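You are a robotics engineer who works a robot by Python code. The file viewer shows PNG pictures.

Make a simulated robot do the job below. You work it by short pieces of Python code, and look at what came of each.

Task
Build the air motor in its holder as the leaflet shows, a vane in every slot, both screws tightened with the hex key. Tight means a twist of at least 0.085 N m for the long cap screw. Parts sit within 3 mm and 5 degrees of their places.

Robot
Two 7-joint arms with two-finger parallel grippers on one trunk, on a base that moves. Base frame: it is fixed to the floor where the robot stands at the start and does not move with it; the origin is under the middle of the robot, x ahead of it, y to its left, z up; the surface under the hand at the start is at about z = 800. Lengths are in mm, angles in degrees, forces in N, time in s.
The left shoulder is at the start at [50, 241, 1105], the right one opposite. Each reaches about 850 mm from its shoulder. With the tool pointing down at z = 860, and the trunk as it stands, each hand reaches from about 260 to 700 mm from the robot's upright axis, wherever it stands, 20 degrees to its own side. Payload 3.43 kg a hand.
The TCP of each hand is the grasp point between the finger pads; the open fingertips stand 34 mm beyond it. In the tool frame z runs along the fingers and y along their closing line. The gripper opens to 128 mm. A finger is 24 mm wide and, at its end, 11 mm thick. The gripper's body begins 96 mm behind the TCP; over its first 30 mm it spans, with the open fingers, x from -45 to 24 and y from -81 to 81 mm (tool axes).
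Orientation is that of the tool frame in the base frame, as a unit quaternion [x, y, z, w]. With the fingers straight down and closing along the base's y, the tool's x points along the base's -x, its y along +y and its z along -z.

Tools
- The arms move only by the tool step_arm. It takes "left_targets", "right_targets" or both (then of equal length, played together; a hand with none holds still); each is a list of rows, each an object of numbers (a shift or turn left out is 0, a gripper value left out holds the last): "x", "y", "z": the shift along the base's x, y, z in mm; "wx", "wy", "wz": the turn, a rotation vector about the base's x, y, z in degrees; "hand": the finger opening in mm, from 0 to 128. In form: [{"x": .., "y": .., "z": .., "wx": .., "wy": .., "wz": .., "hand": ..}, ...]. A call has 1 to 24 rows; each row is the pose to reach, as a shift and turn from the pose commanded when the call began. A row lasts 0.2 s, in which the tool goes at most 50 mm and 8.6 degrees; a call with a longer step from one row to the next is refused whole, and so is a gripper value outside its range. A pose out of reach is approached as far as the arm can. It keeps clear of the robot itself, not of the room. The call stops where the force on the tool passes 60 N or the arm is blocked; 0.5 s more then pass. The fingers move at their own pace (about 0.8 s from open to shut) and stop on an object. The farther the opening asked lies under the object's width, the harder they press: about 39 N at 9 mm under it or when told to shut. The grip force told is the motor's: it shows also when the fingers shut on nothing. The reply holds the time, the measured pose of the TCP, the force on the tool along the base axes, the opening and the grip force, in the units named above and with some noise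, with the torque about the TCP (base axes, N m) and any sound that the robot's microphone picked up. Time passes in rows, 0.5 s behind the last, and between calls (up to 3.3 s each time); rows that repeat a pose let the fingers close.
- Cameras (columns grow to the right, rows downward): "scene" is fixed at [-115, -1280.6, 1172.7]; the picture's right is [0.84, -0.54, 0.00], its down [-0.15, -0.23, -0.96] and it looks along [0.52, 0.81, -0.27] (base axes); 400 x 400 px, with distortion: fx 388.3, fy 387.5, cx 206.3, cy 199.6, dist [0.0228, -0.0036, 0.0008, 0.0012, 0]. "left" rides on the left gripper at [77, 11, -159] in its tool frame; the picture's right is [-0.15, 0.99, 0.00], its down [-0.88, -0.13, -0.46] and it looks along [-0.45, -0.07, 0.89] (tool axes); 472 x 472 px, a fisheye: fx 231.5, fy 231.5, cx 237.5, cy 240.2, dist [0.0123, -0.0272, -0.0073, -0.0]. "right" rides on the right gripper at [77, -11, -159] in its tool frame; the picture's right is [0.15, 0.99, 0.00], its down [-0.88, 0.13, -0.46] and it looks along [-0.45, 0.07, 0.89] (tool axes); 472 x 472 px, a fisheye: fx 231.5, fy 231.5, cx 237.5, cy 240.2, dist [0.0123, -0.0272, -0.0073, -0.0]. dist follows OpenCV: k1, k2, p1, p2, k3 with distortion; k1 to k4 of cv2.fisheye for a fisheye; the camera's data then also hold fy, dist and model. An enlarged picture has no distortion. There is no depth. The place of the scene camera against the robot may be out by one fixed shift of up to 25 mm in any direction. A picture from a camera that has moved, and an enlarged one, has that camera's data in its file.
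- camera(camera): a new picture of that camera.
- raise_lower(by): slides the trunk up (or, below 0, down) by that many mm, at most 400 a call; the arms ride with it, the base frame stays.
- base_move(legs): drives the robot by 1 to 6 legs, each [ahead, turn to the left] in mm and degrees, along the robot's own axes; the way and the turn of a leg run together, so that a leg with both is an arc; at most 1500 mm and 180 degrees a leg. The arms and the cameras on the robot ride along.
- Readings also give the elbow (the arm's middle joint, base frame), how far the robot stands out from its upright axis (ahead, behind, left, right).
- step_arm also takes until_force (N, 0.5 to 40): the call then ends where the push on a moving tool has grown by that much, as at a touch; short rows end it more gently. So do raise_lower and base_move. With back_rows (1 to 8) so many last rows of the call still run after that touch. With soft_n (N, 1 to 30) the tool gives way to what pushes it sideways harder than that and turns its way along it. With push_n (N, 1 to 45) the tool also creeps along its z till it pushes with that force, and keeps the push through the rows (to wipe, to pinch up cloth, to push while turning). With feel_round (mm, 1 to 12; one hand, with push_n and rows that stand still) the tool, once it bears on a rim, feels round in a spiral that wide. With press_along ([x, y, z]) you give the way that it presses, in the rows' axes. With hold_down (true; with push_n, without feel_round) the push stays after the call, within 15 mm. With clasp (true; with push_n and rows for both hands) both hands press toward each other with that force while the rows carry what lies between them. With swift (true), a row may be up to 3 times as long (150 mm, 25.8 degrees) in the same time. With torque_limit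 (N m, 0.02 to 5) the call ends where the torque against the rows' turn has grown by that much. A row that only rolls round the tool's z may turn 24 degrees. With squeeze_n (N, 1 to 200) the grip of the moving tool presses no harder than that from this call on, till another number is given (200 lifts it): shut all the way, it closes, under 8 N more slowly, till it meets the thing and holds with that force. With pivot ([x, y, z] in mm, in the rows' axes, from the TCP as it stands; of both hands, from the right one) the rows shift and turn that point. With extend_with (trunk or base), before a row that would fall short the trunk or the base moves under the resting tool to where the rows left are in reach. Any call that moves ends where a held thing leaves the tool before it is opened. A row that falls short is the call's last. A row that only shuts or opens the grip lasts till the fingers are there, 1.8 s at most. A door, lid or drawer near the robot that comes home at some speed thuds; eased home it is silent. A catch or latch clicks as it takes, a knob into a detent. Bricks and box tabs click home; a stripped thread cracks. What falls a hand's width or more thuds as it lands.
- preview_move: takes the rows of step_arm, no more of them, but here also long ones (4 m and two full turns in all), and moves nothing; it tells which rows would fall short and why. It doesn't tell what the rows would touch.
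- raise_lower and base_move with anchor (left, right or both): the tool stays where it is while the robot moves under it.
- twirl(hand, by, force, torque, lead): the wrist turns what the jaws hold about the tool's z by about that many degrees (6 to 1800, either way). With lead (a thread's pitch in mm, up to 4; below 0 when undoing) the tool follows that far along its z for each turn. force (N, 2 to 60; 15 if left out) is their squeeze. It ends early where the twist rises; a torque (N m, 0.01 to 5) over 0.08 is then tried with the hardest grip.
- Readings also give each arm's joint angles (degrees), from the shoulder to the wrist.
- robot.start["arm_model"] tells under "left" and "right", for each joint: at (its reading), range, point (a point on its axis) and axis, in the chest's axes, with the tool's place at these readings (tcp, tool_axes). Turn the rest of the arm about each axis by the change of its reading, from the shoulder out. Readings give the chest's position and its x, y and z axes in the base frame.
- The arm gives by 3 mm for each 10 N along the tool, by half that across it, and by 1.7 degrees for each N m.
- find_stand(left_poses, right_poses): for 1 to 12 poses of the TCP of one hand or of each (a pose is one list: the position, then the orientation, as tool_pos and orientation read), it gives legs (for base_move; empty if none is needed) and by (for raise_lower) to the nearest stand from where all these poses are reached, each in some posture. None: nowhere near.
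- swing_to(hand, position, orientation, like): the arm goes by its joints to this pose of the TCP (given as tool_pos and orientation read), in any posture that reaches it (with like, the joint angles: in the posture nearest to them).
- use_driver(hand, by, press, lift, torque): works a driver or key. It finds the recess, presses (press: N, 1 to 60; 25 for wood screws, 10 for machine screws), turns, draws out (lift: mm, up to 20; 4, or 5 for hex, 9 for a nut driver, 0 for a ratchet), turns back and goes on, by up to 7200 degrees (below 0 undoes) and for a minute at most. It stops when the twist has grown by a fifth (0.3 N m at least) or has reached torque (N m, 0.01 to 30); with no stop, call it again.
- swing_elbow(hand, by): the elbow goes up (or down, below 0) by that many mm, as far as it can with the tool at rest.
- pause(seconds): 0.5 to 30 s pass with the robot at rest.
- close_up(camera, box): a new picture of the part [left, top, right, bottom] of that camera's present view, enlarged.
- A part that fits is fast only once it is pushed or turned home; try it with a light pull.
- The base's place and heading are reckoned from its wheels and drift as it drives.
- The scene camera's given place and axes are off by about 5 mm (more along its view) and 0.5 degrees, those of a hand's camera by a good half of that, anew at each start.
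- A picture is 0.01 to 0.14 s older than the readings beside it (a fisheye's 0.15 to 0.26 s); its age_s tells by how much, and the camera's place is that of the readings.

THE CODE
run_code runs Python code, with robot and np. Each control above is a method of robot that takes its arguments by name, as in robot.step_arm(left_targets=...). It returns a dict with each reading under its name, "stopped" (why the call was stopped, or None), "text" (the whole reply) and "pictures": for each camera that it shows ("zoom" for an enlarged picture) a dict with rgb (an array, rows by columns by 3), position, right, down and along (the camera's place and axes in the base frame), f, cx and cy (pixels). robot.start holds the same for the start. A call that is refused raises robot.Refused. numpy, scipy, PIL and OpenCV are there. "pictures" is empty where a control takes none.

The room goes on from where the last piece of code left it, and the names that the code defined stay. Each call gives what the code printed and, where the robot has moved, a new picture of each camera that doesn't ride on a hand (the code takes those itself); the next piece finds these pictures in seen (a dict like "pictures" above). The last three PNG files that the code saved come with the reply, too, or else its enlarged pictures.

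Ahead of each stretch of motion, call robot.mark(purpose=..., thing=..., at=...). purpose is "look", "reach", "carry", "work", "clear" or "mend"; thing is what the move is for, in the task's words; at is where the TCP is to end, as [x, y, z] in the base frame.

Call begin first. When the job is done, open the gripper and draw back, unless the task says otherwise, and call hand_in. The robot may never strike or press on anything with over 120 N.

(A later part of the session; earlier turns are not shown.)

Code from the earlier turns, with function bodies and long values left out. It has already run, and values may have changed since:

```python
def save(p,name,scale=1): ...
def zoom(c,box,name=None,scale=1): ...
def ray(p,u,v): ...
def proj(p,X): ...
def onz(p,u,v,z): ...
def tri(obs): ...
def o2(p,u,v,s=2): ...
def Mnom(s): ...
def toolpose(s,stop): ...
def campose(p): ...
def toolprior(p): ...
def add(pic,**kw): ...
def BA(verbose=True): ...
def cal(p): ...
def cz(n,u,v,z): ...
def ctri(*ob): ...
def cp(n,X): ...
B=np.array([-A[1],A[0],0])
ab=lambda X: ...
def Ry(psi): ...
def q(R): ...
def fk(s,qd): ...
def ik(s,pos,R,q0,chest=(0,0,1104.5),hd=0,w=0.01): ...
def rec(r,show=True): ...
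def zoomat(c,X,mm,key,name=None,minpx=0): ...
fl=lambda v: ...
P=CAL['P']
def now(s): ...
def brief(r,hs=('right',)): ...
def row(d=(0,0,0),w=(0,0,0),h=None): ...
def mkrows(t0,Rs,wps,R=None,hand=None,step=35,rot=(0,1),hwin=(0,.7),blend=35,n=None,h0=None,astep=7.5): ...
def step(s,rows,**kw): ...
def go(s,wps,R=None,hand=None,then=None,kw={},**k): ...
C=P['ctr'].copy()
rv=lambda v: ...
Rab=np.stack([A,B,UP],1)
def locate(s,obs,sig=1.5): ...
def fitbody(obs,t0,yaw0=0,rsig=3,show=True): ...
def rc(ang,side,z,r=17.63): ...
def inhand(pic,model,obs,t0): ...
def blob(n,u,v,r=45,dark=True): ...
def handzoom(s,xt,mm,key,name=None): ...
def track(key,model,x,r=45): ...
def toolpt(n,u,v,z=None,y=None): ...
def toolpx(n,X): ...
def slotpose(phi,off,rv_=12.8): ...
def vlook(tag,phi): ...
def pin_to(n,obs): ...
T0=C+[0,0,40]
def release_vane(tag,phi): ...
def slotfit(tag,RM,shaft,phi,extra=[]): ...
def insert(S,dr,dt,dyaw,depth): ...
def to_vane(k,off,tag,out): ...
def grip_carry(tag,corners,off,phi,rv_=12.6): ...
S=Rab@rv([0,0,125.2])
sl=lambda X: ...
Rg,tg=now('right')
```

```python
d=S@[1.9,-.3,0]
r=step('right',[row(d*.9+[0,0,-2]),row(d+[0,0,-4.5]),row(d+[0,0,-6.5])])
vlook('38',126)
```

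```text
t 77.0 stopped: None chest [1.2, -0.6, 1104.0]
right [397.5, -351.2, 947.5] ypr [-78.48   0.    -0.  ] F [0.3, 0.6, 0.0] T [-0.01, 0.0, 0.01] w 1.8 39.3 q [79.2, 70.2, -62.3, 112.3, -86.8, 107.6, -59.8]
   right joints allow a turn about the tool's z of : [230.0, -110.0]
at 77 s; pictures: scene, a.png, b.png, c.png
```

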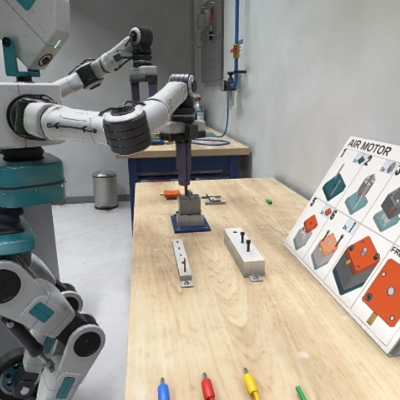

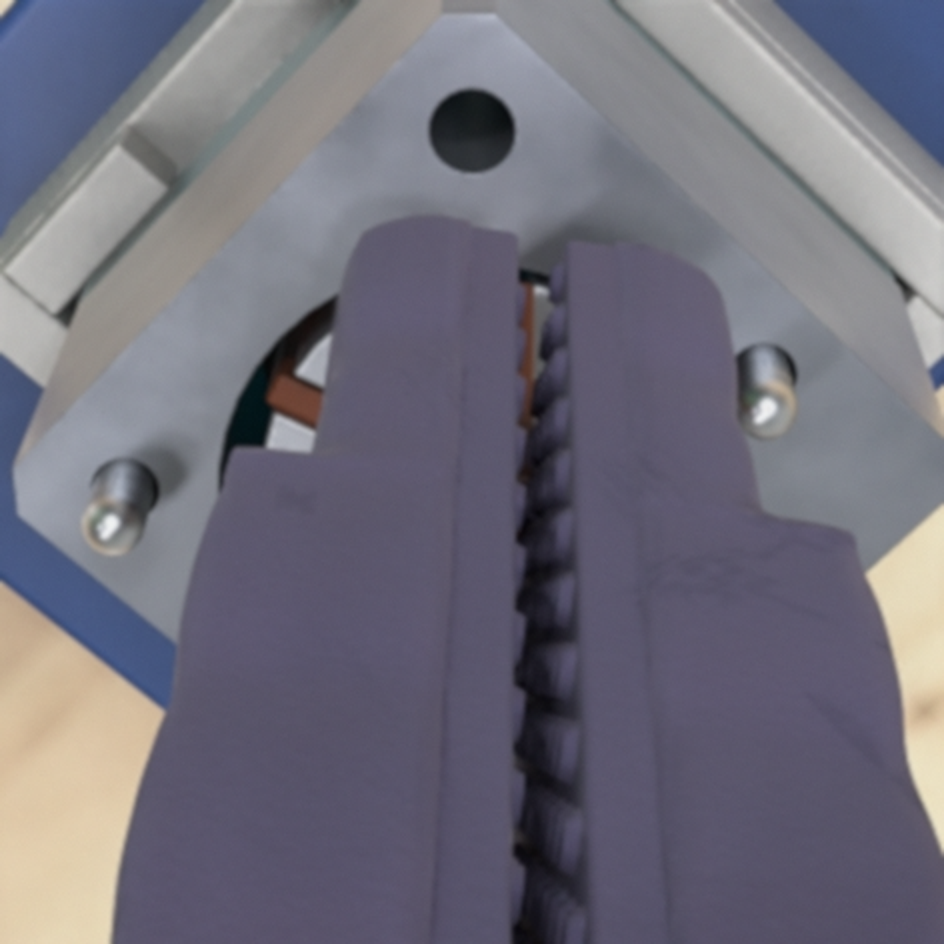

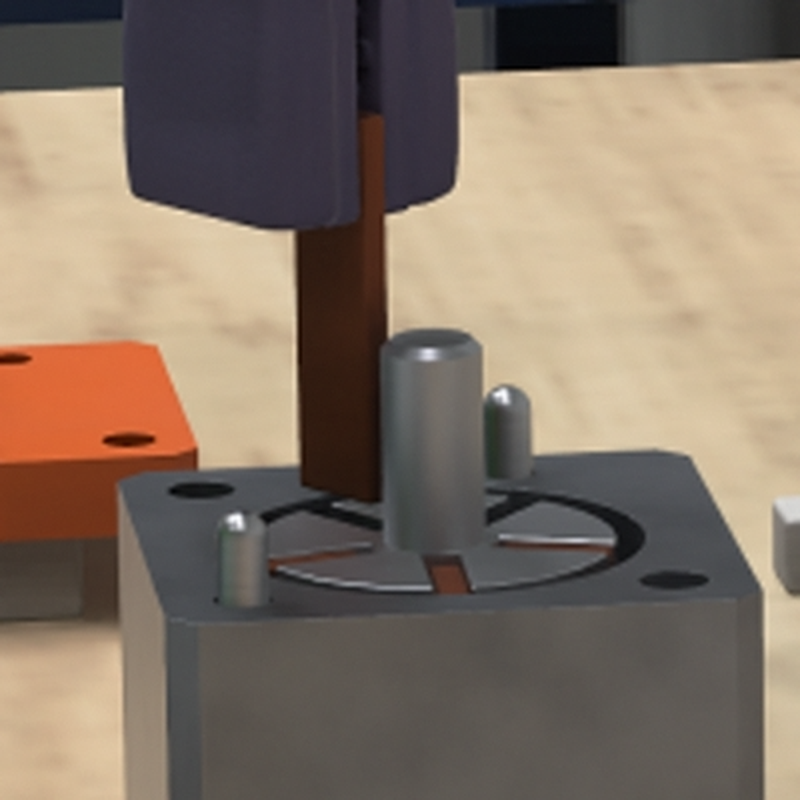

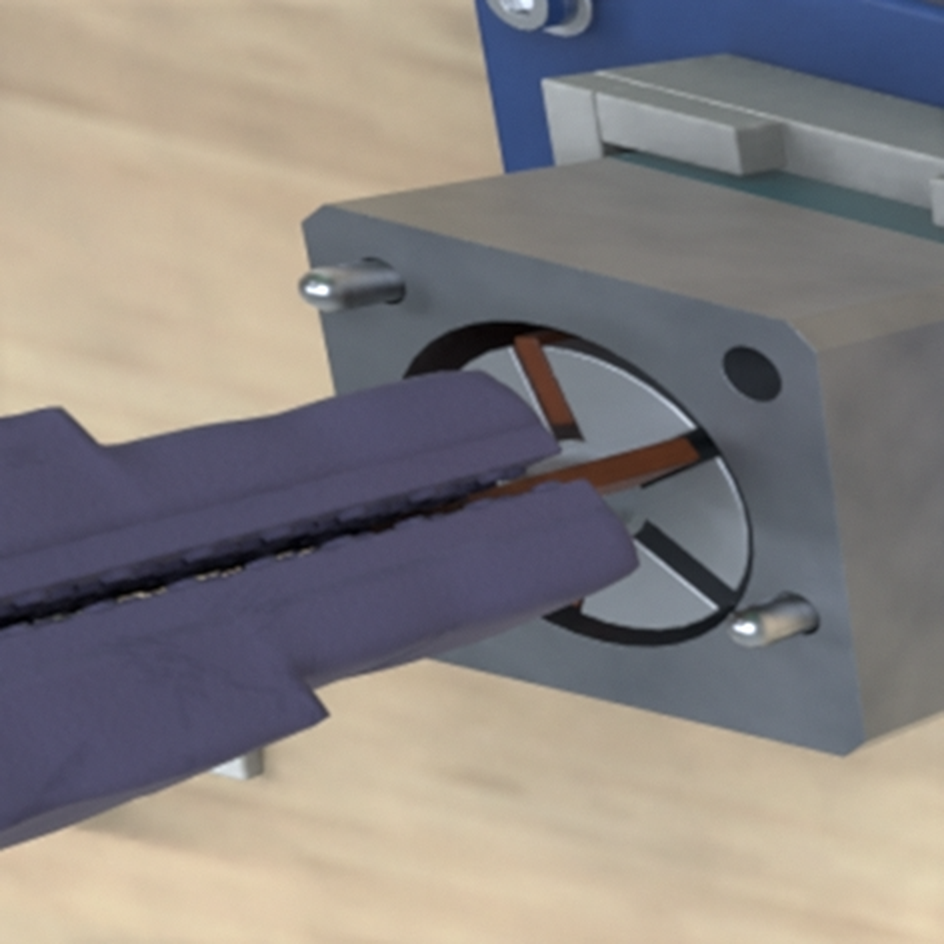

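```python
locate('right',[('r38','H1',*blob('r38',472,130,55)),('r38','pAt',111,525),('r38','pBt',767,408)],sig=2)
pin_to('s38',[('H1',(201,490)),('H2',(674,579))]);pin_to('l38',[('H1',blob('l38',752,374,42))])
Rg,tg=now('right');print('tcp',sl(tg),'model',sl(tg+Rg@[-6.7,-.1,62.7]))
print('slot',sl(cz('r38',535,285,T0[2])),sl(cz('l38',699,428,T0[2])),sl(cz('l38',720,457,T0[2])),'bore',sl(cz('r38',525,268,T0[2])))
for ob in ([('s38',302,484),('l38',686,436)],[('r38',533,285),('l38',701,459)]):
    X,e=ctri(*ob);print(sl(X),e,Rg.T@(X-tg))
zb=tg[2]-62.7
print(sl(cz('s38',302,484,zb)),sl(cz('l38',686,436,zb)),sl(cz('l38',701,459,zb)),sl(cz('r38',533,285,zb)))
```

```text
locate right [-0.1  -1.23 -0.34 -0.03  0.01  0.05] res [-3.08  4.74  3.23 -0.92 -0.69 -2.85] tcp [ 397.29 -352.54  946.05]
s38 shift [2.49 0.15] rest [ 0.6  -0.54 -0.6   0.54]
l38 shift [7.67 7.87] rest [0. 0.]
tcp [20.08 -0.31 64.36] model [13.32 -0.17  1.66]
slot [17.93 -1.83  0.  ] [18.21  1.96  0.  ] [18.01 -1.8   0.  ] bore [19.22 -0.83  0.  ]
[17.91  1.48  2.07] [0.018770450393979093, 0.01877045039400477] [-2.12 -1.78 62.29]
[19.17 -1.53  3.74] [0.05385640655731655, 0.053856406557273834] [-0.85  1.23 60.62]
[19.1   0.42  1.66] [17.53  1.54  1.66] [17.18 -1.36  1.66] [18.47 -1.58  1.66]
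at 77 s; pictures: none, as the robot has not moved
```

```python
r=insert(S,-.35,0.05,0,26)
vlook('39',126)
```

```text
t 79.1 stopped: None chest [1.2, -0.6, 1104.0]
right [397.7, -354.0, 920.2] ypr [-78.48   0.    -0.  ] F [-0.5, -0.5, -0.2] T [-0.02, 0.0, 0.02] w 1.8 38.9 q [75.9, 71.4, -63.6, 113.4, -89.1, 103.7, -60.4]
   right joints allow a turn about the tool's z of : [230.0, -110.0]
at 79 s; pictures: scene, a.png, b.png, c.png
```

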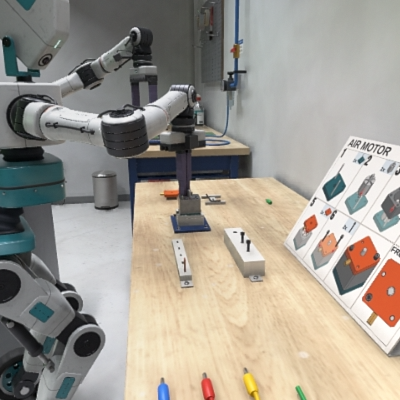

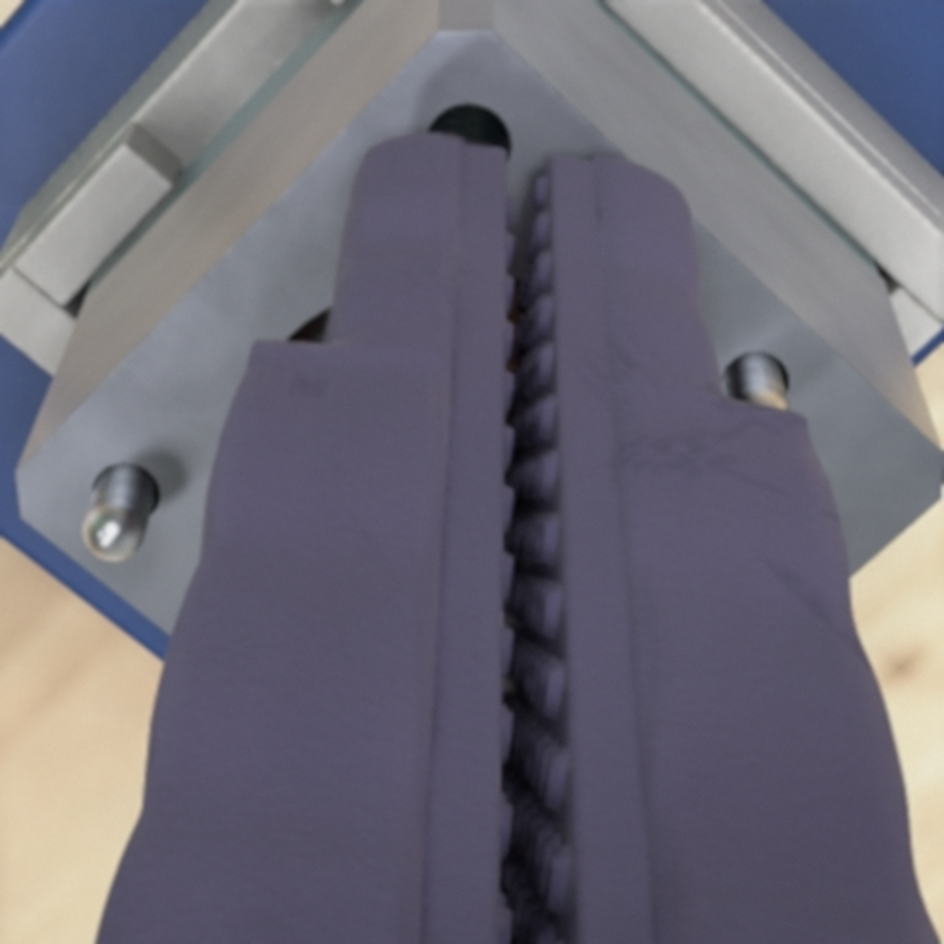

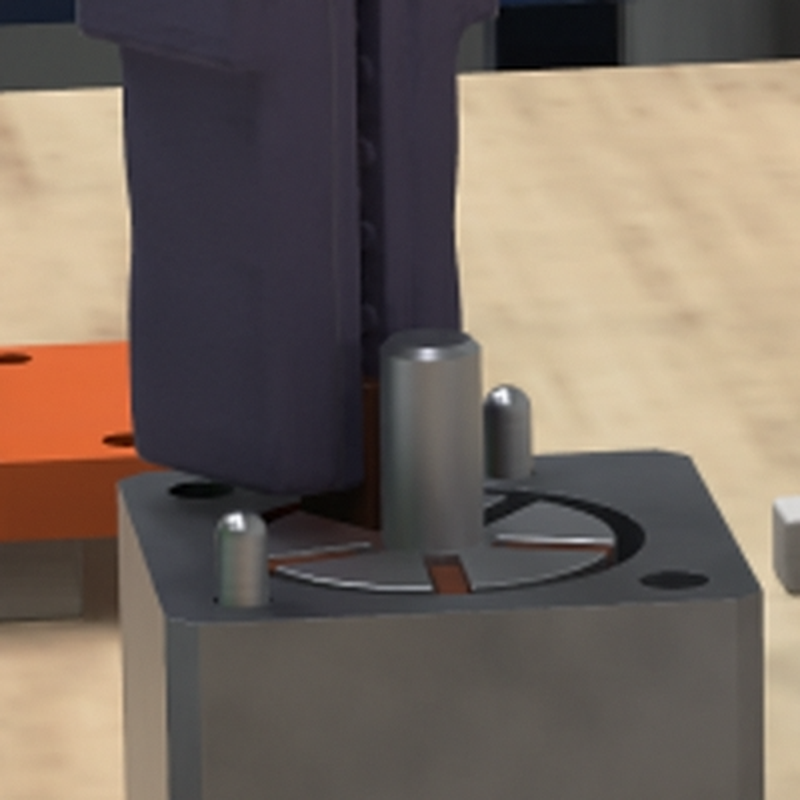

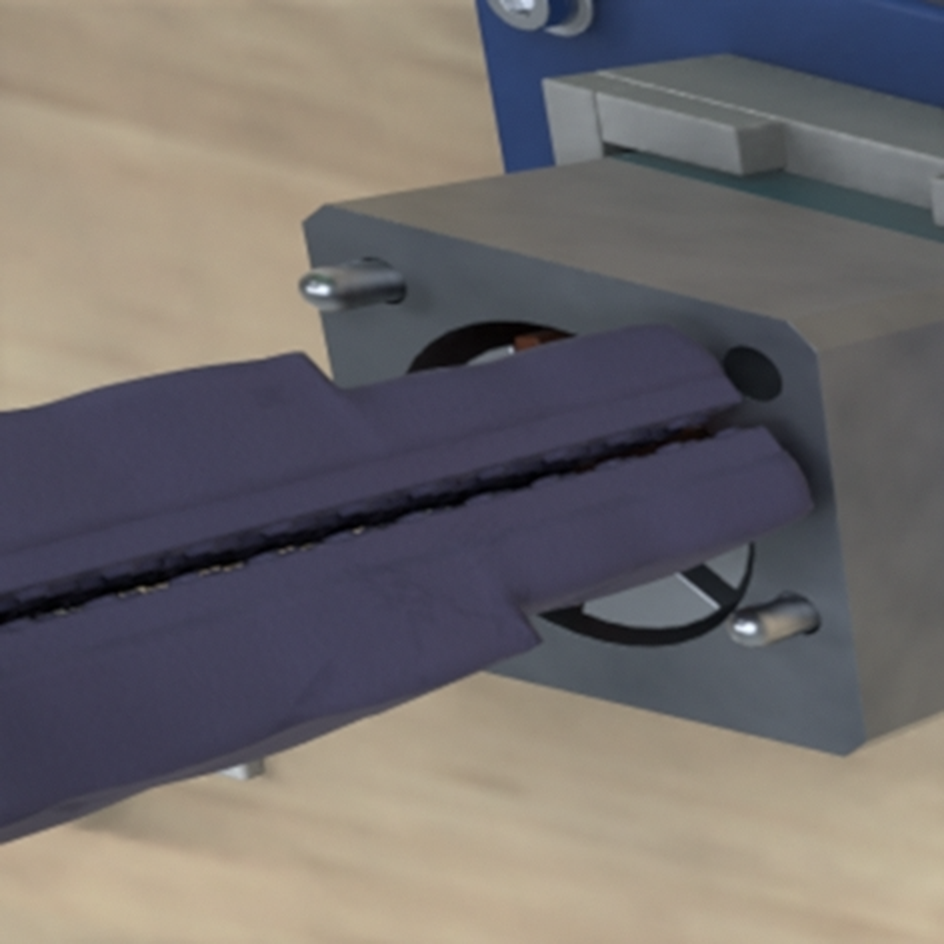

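```python
release_vane('40',126)
g=P['v5']+6.4*B+[0,0,23]+Rab@[-.7,1,0]
robot.mark(purpose='reach',thing='vane',at=fl(g));Rg,tg=now('right');w=tg+S@[3,0,0];w[2]=968
go('right',[w,g+[0,0,55],g],Ry(-113.4),hand=18,hwin=(.2,1),rot=(.12,.88),blend=22,step=38,astep=8.4)
zoomat('right',P['v5'],50,'r41','a.png');zoomat('left',T0,70,'l41','c.png');
```

```text
t 79.9 stopped: None chest [1.2, -0.6, 1104.0]
right [397.7, -354.0, 920.1] ypr [-77.98  -0.02  -0.16] F [0.7, -0.2, -0.2] T [-0.01, 0.0, -0.02] w 7.8 0.1 q [75.9, 71.4, -63.6, 113.4, -89.1, 103.7, -60.9]
   left_mean force : [0.12, 0.23, 0.4]
   right_mean force : [-0.14, 0.32, 0.05]
   right joints allow a turn about the tool's z of : [230.0, -110.0]
16 rows
t 83.5 stopped: None chest [1.2, -0.6, 1103.5]
right [225.6, -649.3, 865.9] ypr [-113.41   -0.1     0.06] F [0.1, -0.2, -0.2] T [0.05, -0.03, -0.02] w 18.6 0.1 q [73.9, 113.4, -81.5, 94.1, -83.9, 83.2, -85.7]
   right joints allow a turn about the tool's z of : [260.0, -80.0]
at 84 s; pictures: scene, a.png, c.png
```

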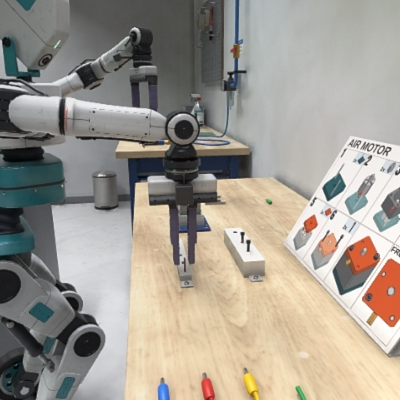

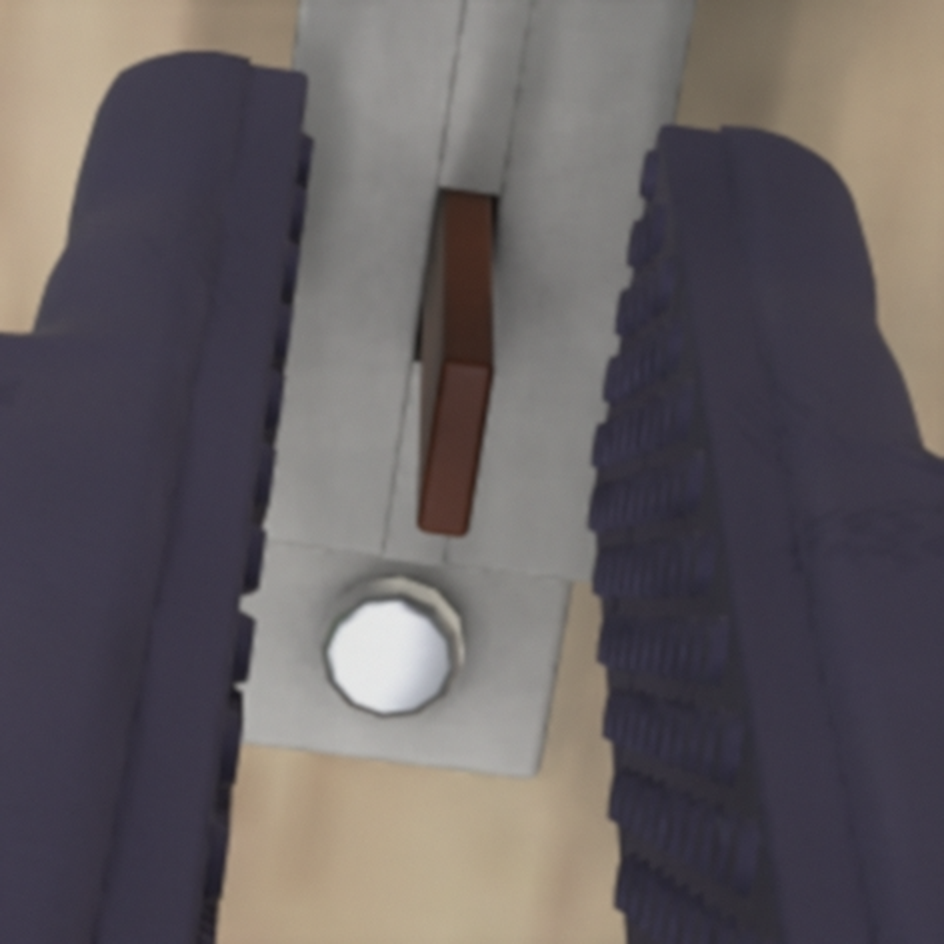

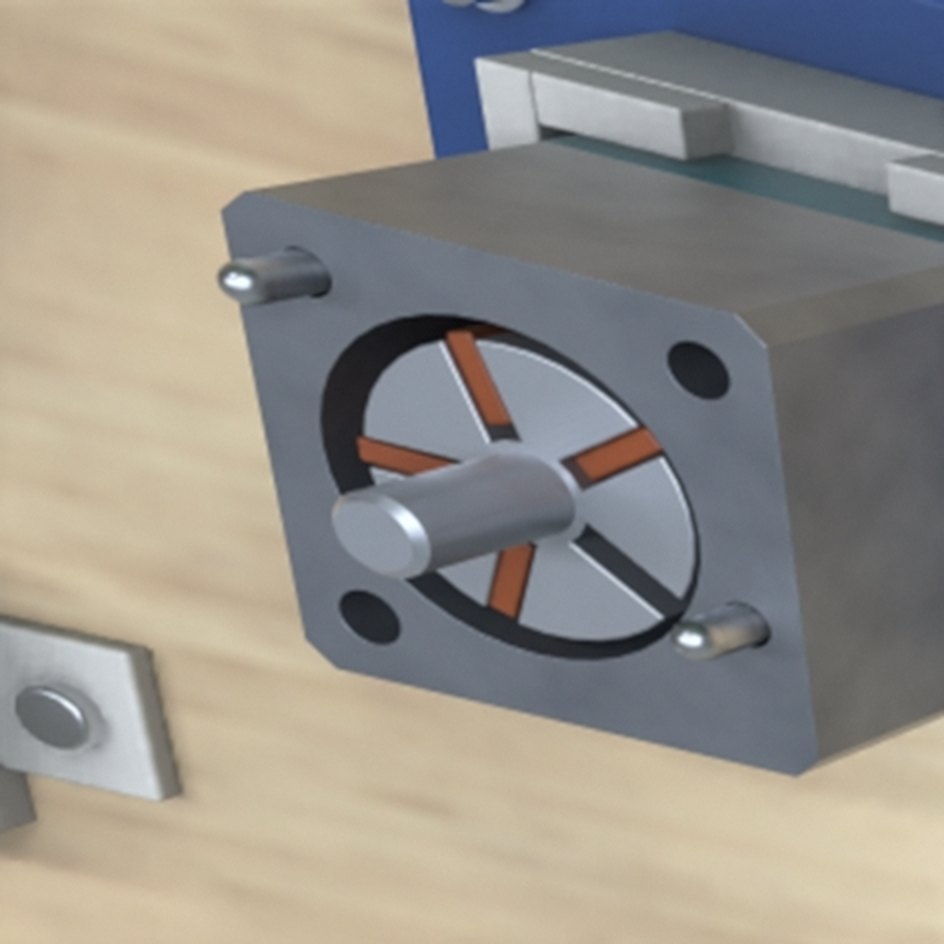

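```python
grip_carry('41',[(443,360),(493,364),(467,538),(417,531)],-6.4,53.2,13.2)
vlook('43',54)
```

```text
vane top in tool [-5.24  0.64 23.19]
t 84.2 stopped: None chest [1.2, -0.6, 1103.6]
right [228.5, -648.7, 866.5] ypr [-113.41   -0.1     0.06] F [-0.3, -0.2, -0.3] T [-0.01, 0.02, 0.0] w 1.6 38.8 q [73.8, 113.1, -81.3, 94.1, -84.0, 83.2, -85.4]
   right joints allow a turn about the tool's z of : [260.0, -80.0]
16 rows
t 87.7 stopped: None chest [0.1, 0.3, 1103.3]
right [417.0, -360.7, 954.6] ypr [-150.2     0.08   -0.14] F [0.3, 0.7, 1.0] T [0.01, 0.01, -0.02] w 1.5 38.8 q [81.4, 68.0, -63.3, 106.8, -87.6, 108.9, 8.6]
   right joints allow a turn about the tool's z of : [160.0, -180.0]
at 88 s; pictures: scene, a.png, b.png, c.png
```

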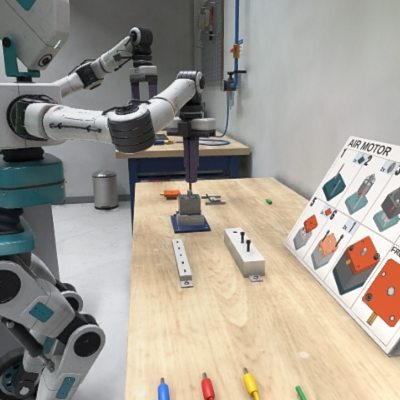

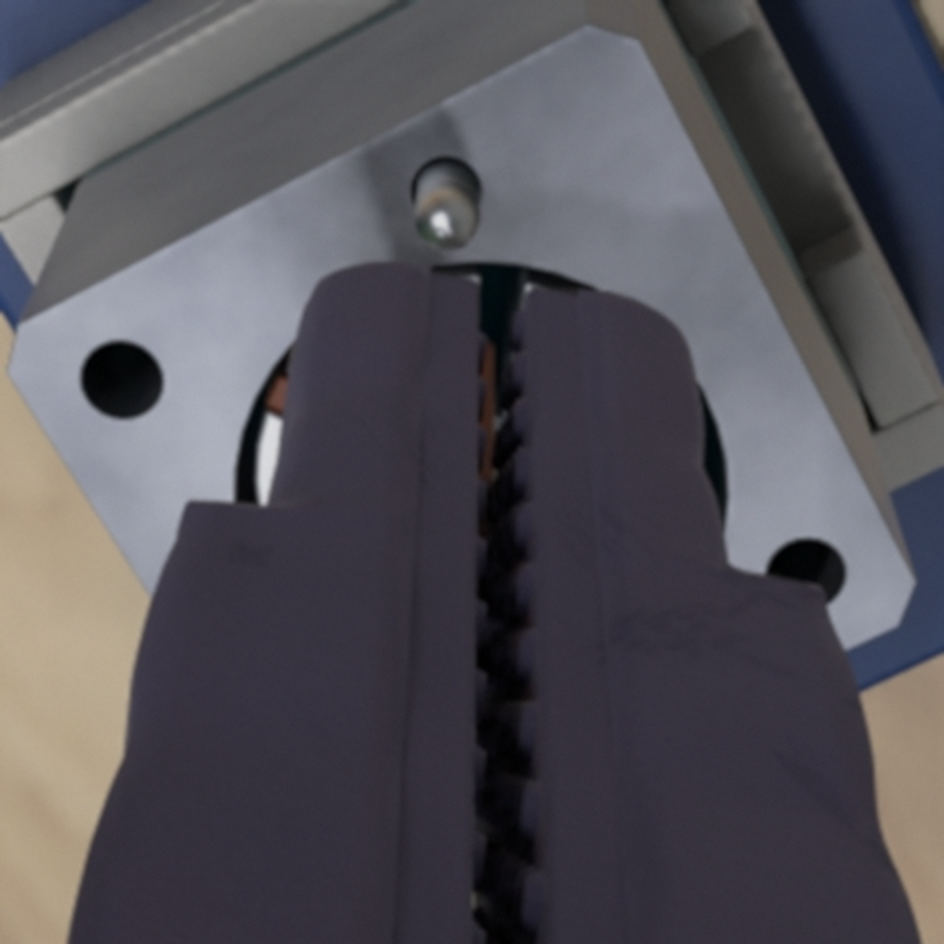

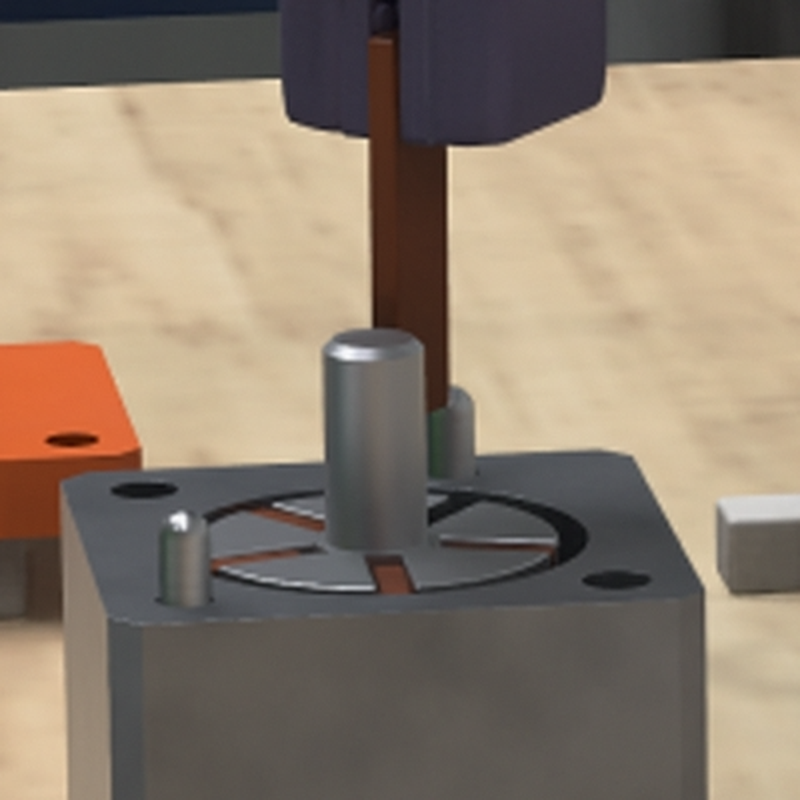

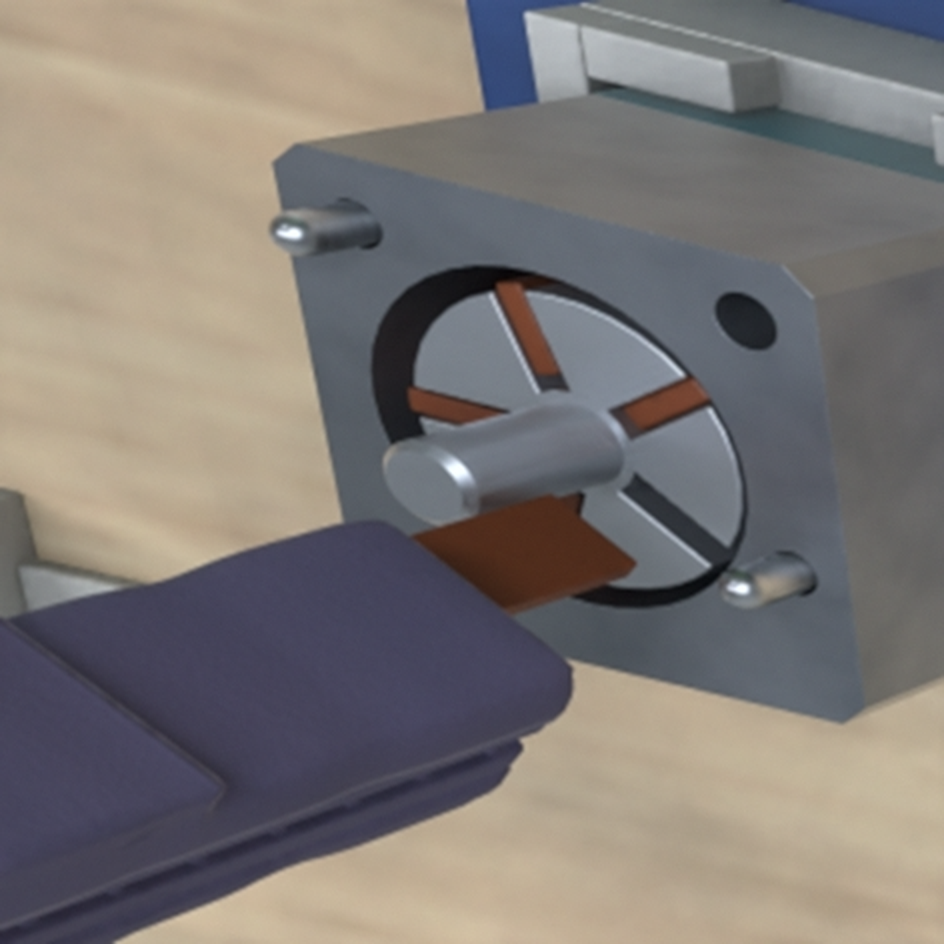

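```python
S=Rab@rv([0,0,53.2]);sl=lambda X:S.T@(X-T0)
P['K1']=T0+Rab@[26,29,0];P['K2']=T0+Rab@[29,26,0];P['K3']=T0+Rab@[29,-26,0]
locate('right',[('r43','H1',*blob('r43',122,379,55)),('r43','K1',589,25),('r43','K2',639,41),('r43','K3',916,580)],sig=2)
pin_to('s43',[('H1',(143,490)),('H2',(616,579))]);pin_to('l43',[('H1',blob('l43',746,321,42))])
Rg,tg=now('right');print('tcp',sl(tg),'model',sl(tg+Rg@[-6.8,-.1,62.6]))
print('slot',sl(cz('r43',480,277,T0[2])),sl(cz('r43',526,282,T0[2])),sl(cz('l43',730,549,T0[2])),sl(cz('l43',713,567,T0[2])),'bore',sl(cz('r43',505,264,T0[2])),'inner',sl(cz('l43',635,473,T0[2])),sl(cz('l43',620,492,T0[2])))
for ob in ([('s43',448,404),('l43',627,576)],[('r43',495,342),('l43',627,576)],[('r43',495,342),('s43',448,404)]):
    X,e=ctri(*ob);print(sl(X),e,Rg.T@(X-tg))
zb=tg[2]-62.6
print(sl(cz('l43',636,563,zb)),sl(cz('l43',552,496,zb)),sl(cz('r43',495,342,zb)))
```

```text
locate right [-0.96 -0.73  1.06 -0.03  0.05  0.06] res [-0.38  3.39 -2.05 -1.3   0.2  -1.47  2.39  1.62] tcp [ 416.22 -361.51  955.55]
s43 shift [1.29 0.15] rest [ 0.6  -0.54 -0.6   0.54]
l43 shift [9.15 2.82] rest [0. 0.]
tcp [18.46  1.81 73.86] model [11.52  1.89 11.27]
slot [17.48  1.74  0.  ] [17.61 -1.98  0.  ] [17.66  2.08  0.  ] [17.57 -1.66  0.  ] bore [18.85 -0.08  0.  ] inner [5.67 1.9  0.  ] [ 5.76 -1.72 -0.  ]
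[15.23 -0.54 10.16] [0.7950530721693704, 0.7950530721693961] [-3.09  2.34 63.71]
[16.34  0.39 12.09] [0.08055843341895953, 0.08055843341899606] [-1.99  1.41 61.77]
[15.51  0.33  9.59] [0.08594179693616227, 0.0859417969360713] [-2.81  1.47 64.28]
[15.77  1.92 11.26] [ 5.52  1.84 11.26] [16.14  0.34 11.26]
at 88 s; pictures: none, as the robot has not moved
```

```python
d=S@[1.3,-1.6,0]
r=step('right',[row(d*.9+[0,0,-3]),row(d+[0,0,-6.5]),row(d+[0,0,-8.8])])
vlook('44',54)
```

```text
t 88.6 stopped: None chest [0.1, 0.3, 1103.3]
right [418.0, -363.8, 945.8] ypr [-150.2    0.    -0. ] F [0.5, 0.3, 0.0] T [-0.02, 0.03, -0.01] w 1.5 39.3 q [80.4, 68.3, -63.7, 106.6, -88.4, 107.6, 7.9]
   right joints allow a turn about the tool's z of : [160.0, -180.0]
at 89 s; pictures: scene, a.png, b.png, c.png
```

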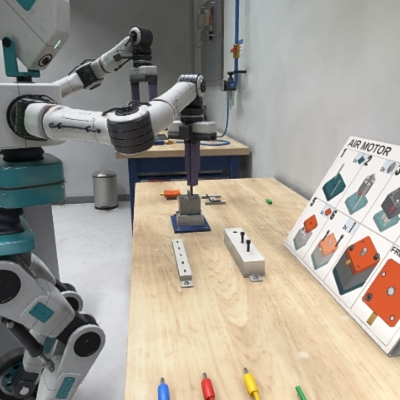

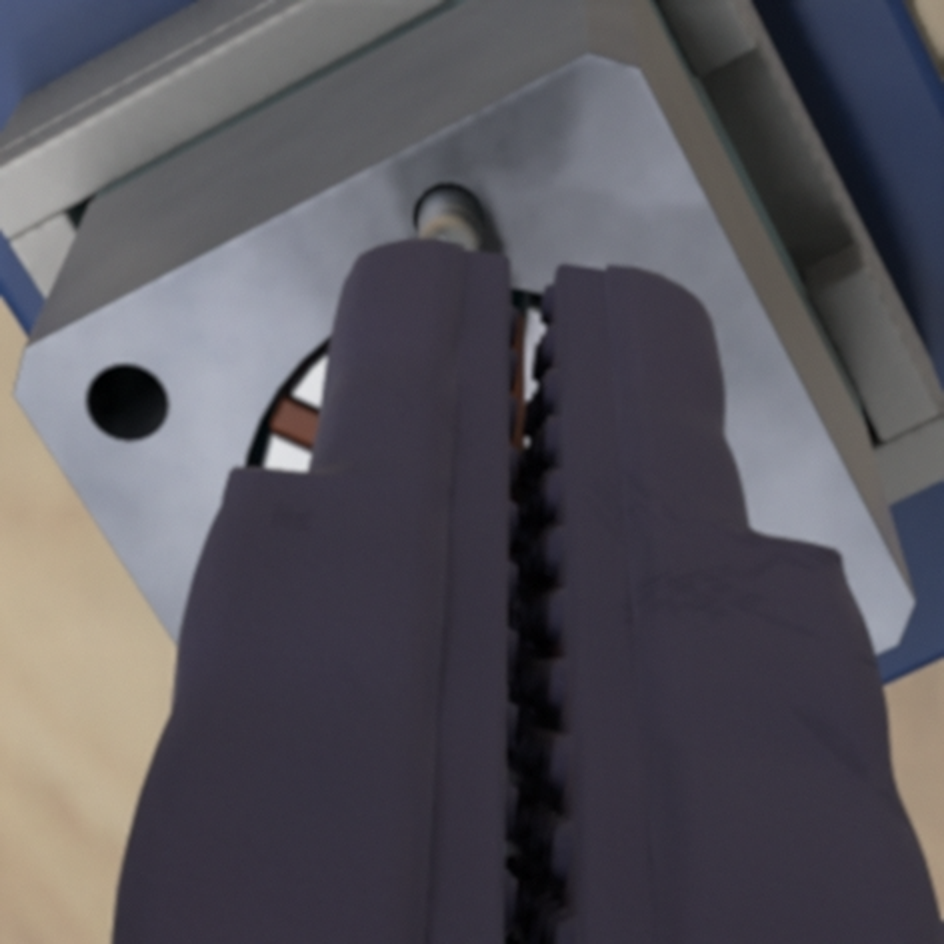

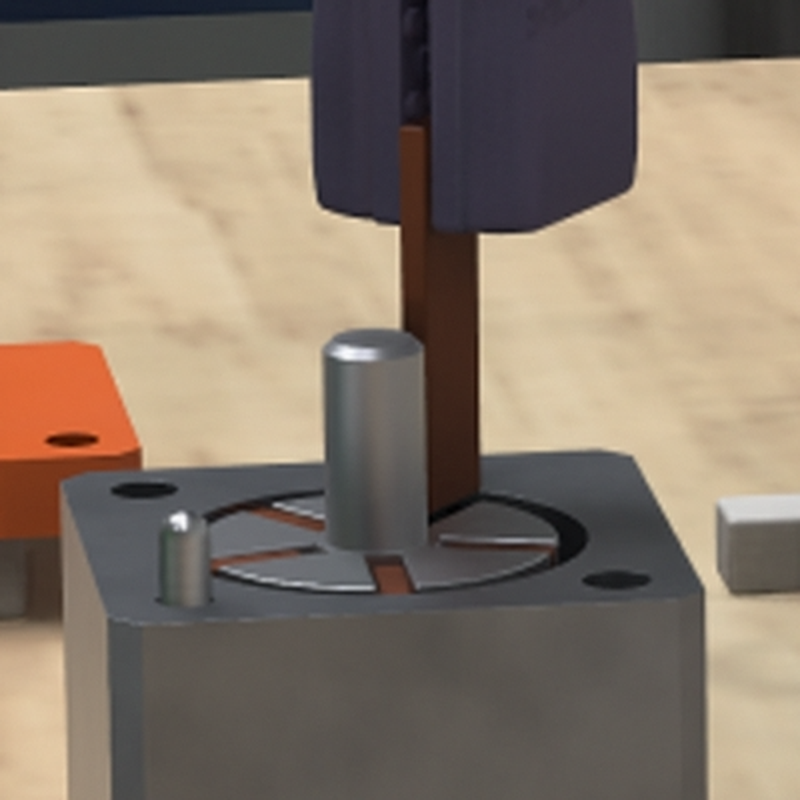

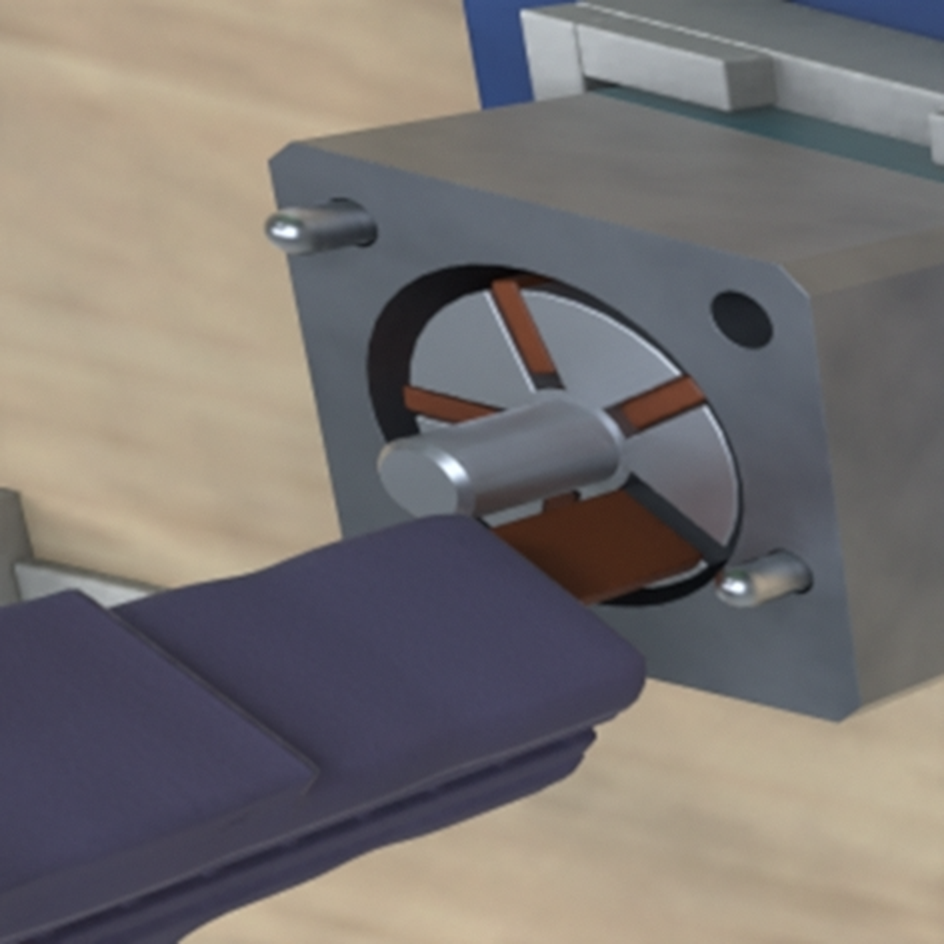

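```python
locate('right',[('r44','H1',*blob('r44',127,402,55)),('r44','K1',589,54),('r44','K2',639,69),('r44','K3',915,601)],sig=2)
pin_to('s44',[('H1',(143,490)),('H2',(616,579))]);pin_to('l44',[('H1',blob('l44',742,319,42))])
Rg,tg=now('right');print('tcp',sl(tg),'model',sl(tg+Rg@[-7.5,0.1,62.8]))
print('slot',sl(cz('r44',527,306,T0[2])),'bore',sl(cz('r44',520,290,T0[2])))
for ob in ([('s44',480,494),('l44',694,570)],[('r44',524,311),('l44',694,570)],[('r44',524,311),('s44',480,494)]):
    X,e=ctri(*ob);print(sl(X),e,Rg.T@(X-tg))
zb=tg[2]-62.8
print(sl(cz('l44',703,557,zb)),sl(cz('l44',619,490,zb)),sl(cz('r44',524,311,zb)))
```

```text
locate right [0.17 0.42 0.44 0.01 0.01 0.09] res [ 0.01  3.78 -2.28 -2.13 -0.34 -1.52  2.56 -0.11] tcp [ 418.34 -363.01  945.97]
s44 shift [1.29 0.15] rest [ 0.6  -0.54 -0.6   0.54]
l44 shift [6.24 1.76] rest [0. 0.]
tcp [19.55 -0.55 64.28] model [12.06 -0.63  1.47]
slot [17.65 -1.93  0.  ] bore [18.9  -1.17  0.  ]
[16.78 -2.69  0.53] [0.3437276469487807, 0.3437276469489586] [-2.78  2.16 63.74]
[17.67 -1.65  2.03] [0.20065564503863928, 0.20065564503877398] [-1.89  1.12 62.24]
[17.32 -1.87  0.15] [0.14474826770023927, 0.14474826770021373] [-2.25  1.34 64.12]
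[17.08  0.18  1.48] [6.51 0.03 1.48] [17.7  -1.68  1.48]
at 89 s; pictures: none, as the robot has not moved
```

```python
r=insert(S,.35,.6,0,20)
vlook('45',54)
```

```text
t 90.5 stopped: None chest [0.1, 0.3, 1103.3]
right [418.1, -361.8, 924.1] ypr [-150.09   -0.03   -0.11] F [0.6, 1.2, 0.8] T [0.0, -0.03, 0.01] w 1.5 39.5 q [77.9, 69.0, -64.6, 107.7, -89.8, 104.8, 7.9]
   right joints allow a turn about the tool's z of : [160.0, -180.0]
at 90 s; pictures: scene, a.png, b.png, c.png
```

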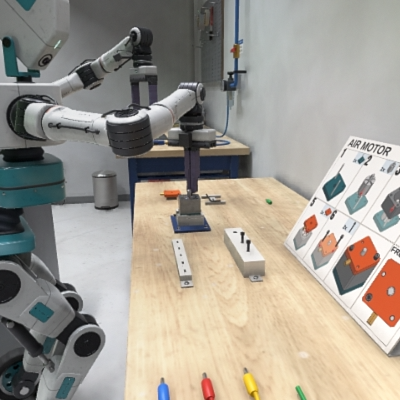

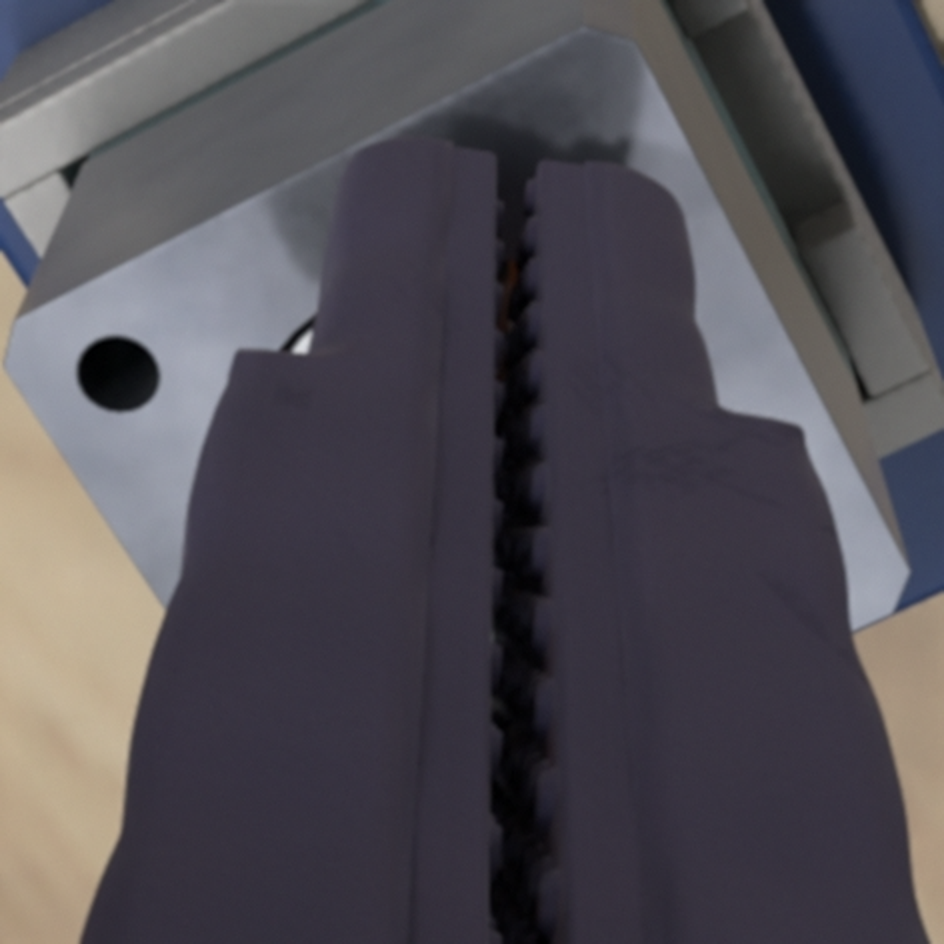

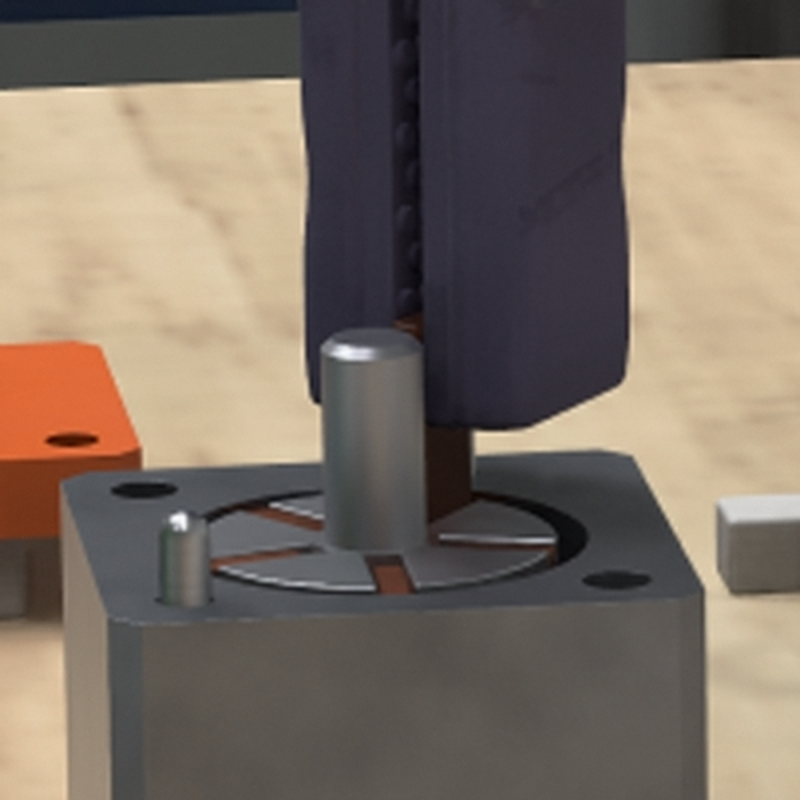

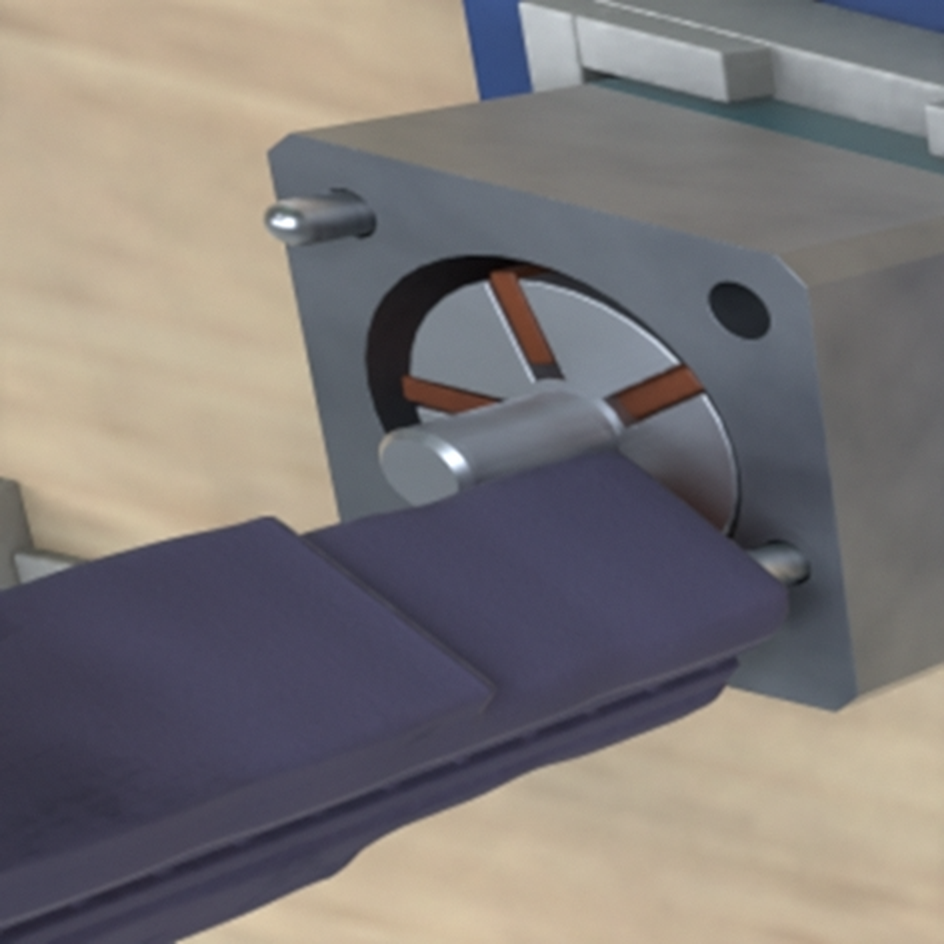

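```python
release_vane('46',54)
def pad(rows,n): return rows+[dict(rows[-1])]*(n-len(rows))
def both(L,Rr,**kw):
    n=max(len(L),len(Rr));L=pad(L,n);Rr=pad(Rr,n);assert n<=24,n
    pv=robot.preview_move(left_targets=L,right_targets=Rr)['text'];assert 'every row is in reach' in pv,pv
    r=rec(robot.step_arm(left_targets=L,right_targets=Rr,**kw),False);print(n,'rows');brief(r,('left','right'));return r
cc=P['cc'];CY=np.degrees(np.arctan2(*(P['cs2']-P['cs1'])[1::-1])-np.arctan2(*(P['hole1']-P['hole2'])[1::-1]));print('cover yaw',CY)
print('cover bottom',[cp('s_cov',cc+Rab@[-26,-29,-h]) for h in (0,10)])
g=np.r_[cc[:2],841]
robot.mark(purpose='reach',thing='cover',at=fl(g));Rg,tg=now('right');w=tg+S@[4,0,0];w[2]=962
Rr=mkrows(tg,Rg,[w,g+[0,0,70],g],Ry(-203.4+CY),hand=80,hwin=(.25,1),rot=(.12,.85),blend=22,step=36,astep=8.4)
Rl,tl=now('left');L=mkrows(tl,Rl,[tl+[0,100,0]],None,hand=16,n=7)
r=both(L,Rr)
zoomat('right',cc,110,'r47','a.png');zoomat('scene',T0,80,'s47','b.png');zoomat('right',np.array([585,-205,811]),95,'r47k','c.png');
```

```text
t 91.2 stopped: None chest [0.1, 0.3, 1103.3]
right [418.1, -361.8, 924.0] ypr [-150.09   -0.03   -0.11] F [-0.4, -0.3, -0.9] T [0.02, 0.01, 0.05] w 7.7 0.0 q [77.9, 69.0, -64.6, 107.7, -89.8, 104.8, 7.9]
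   left_mean force : [0.25, -0.27, 0.03]
   right_mean force : [0.15, -0.12, -0.03]
   right joints allow a turn about the tool's z of : [160.0, -180.0]
cover yaw -0.06120635977631181
cover bottom [array([242.39, 414.32]), array([244.79, 479.42])]
14 rows
t 94.4 stopped: None chest [0.1, 0.3, 1103.6]
left [441.3, 92.5, 1103.7] ypr [ 0.   -0.23  0.11] F [0.5, 0.1, -0.8] T [-0.02, -0.01, 0.01] w 16.1 0.1 q [122.7, 23.1, -92.1, 84.0, -61.0, 103.4, -116.2]
right [494.1, -92.0, 842.5] ypr [156.46   0.22   0.05] F [1.4, 0.4, -0.3] T [-0.03, 0.04, 0.0] w 80.2 0.0 q [81.2, 24.1, -82.1, 87.2, -98.0, 93.7, 85.9]
   left joints allow a turn about the tool's z of : [60.0, -310.0]
   right joints allow a turn about the tool's z of : [90.0, -250.0]
at 94 s; pictures: scene, a.png, b.png, c.png
```

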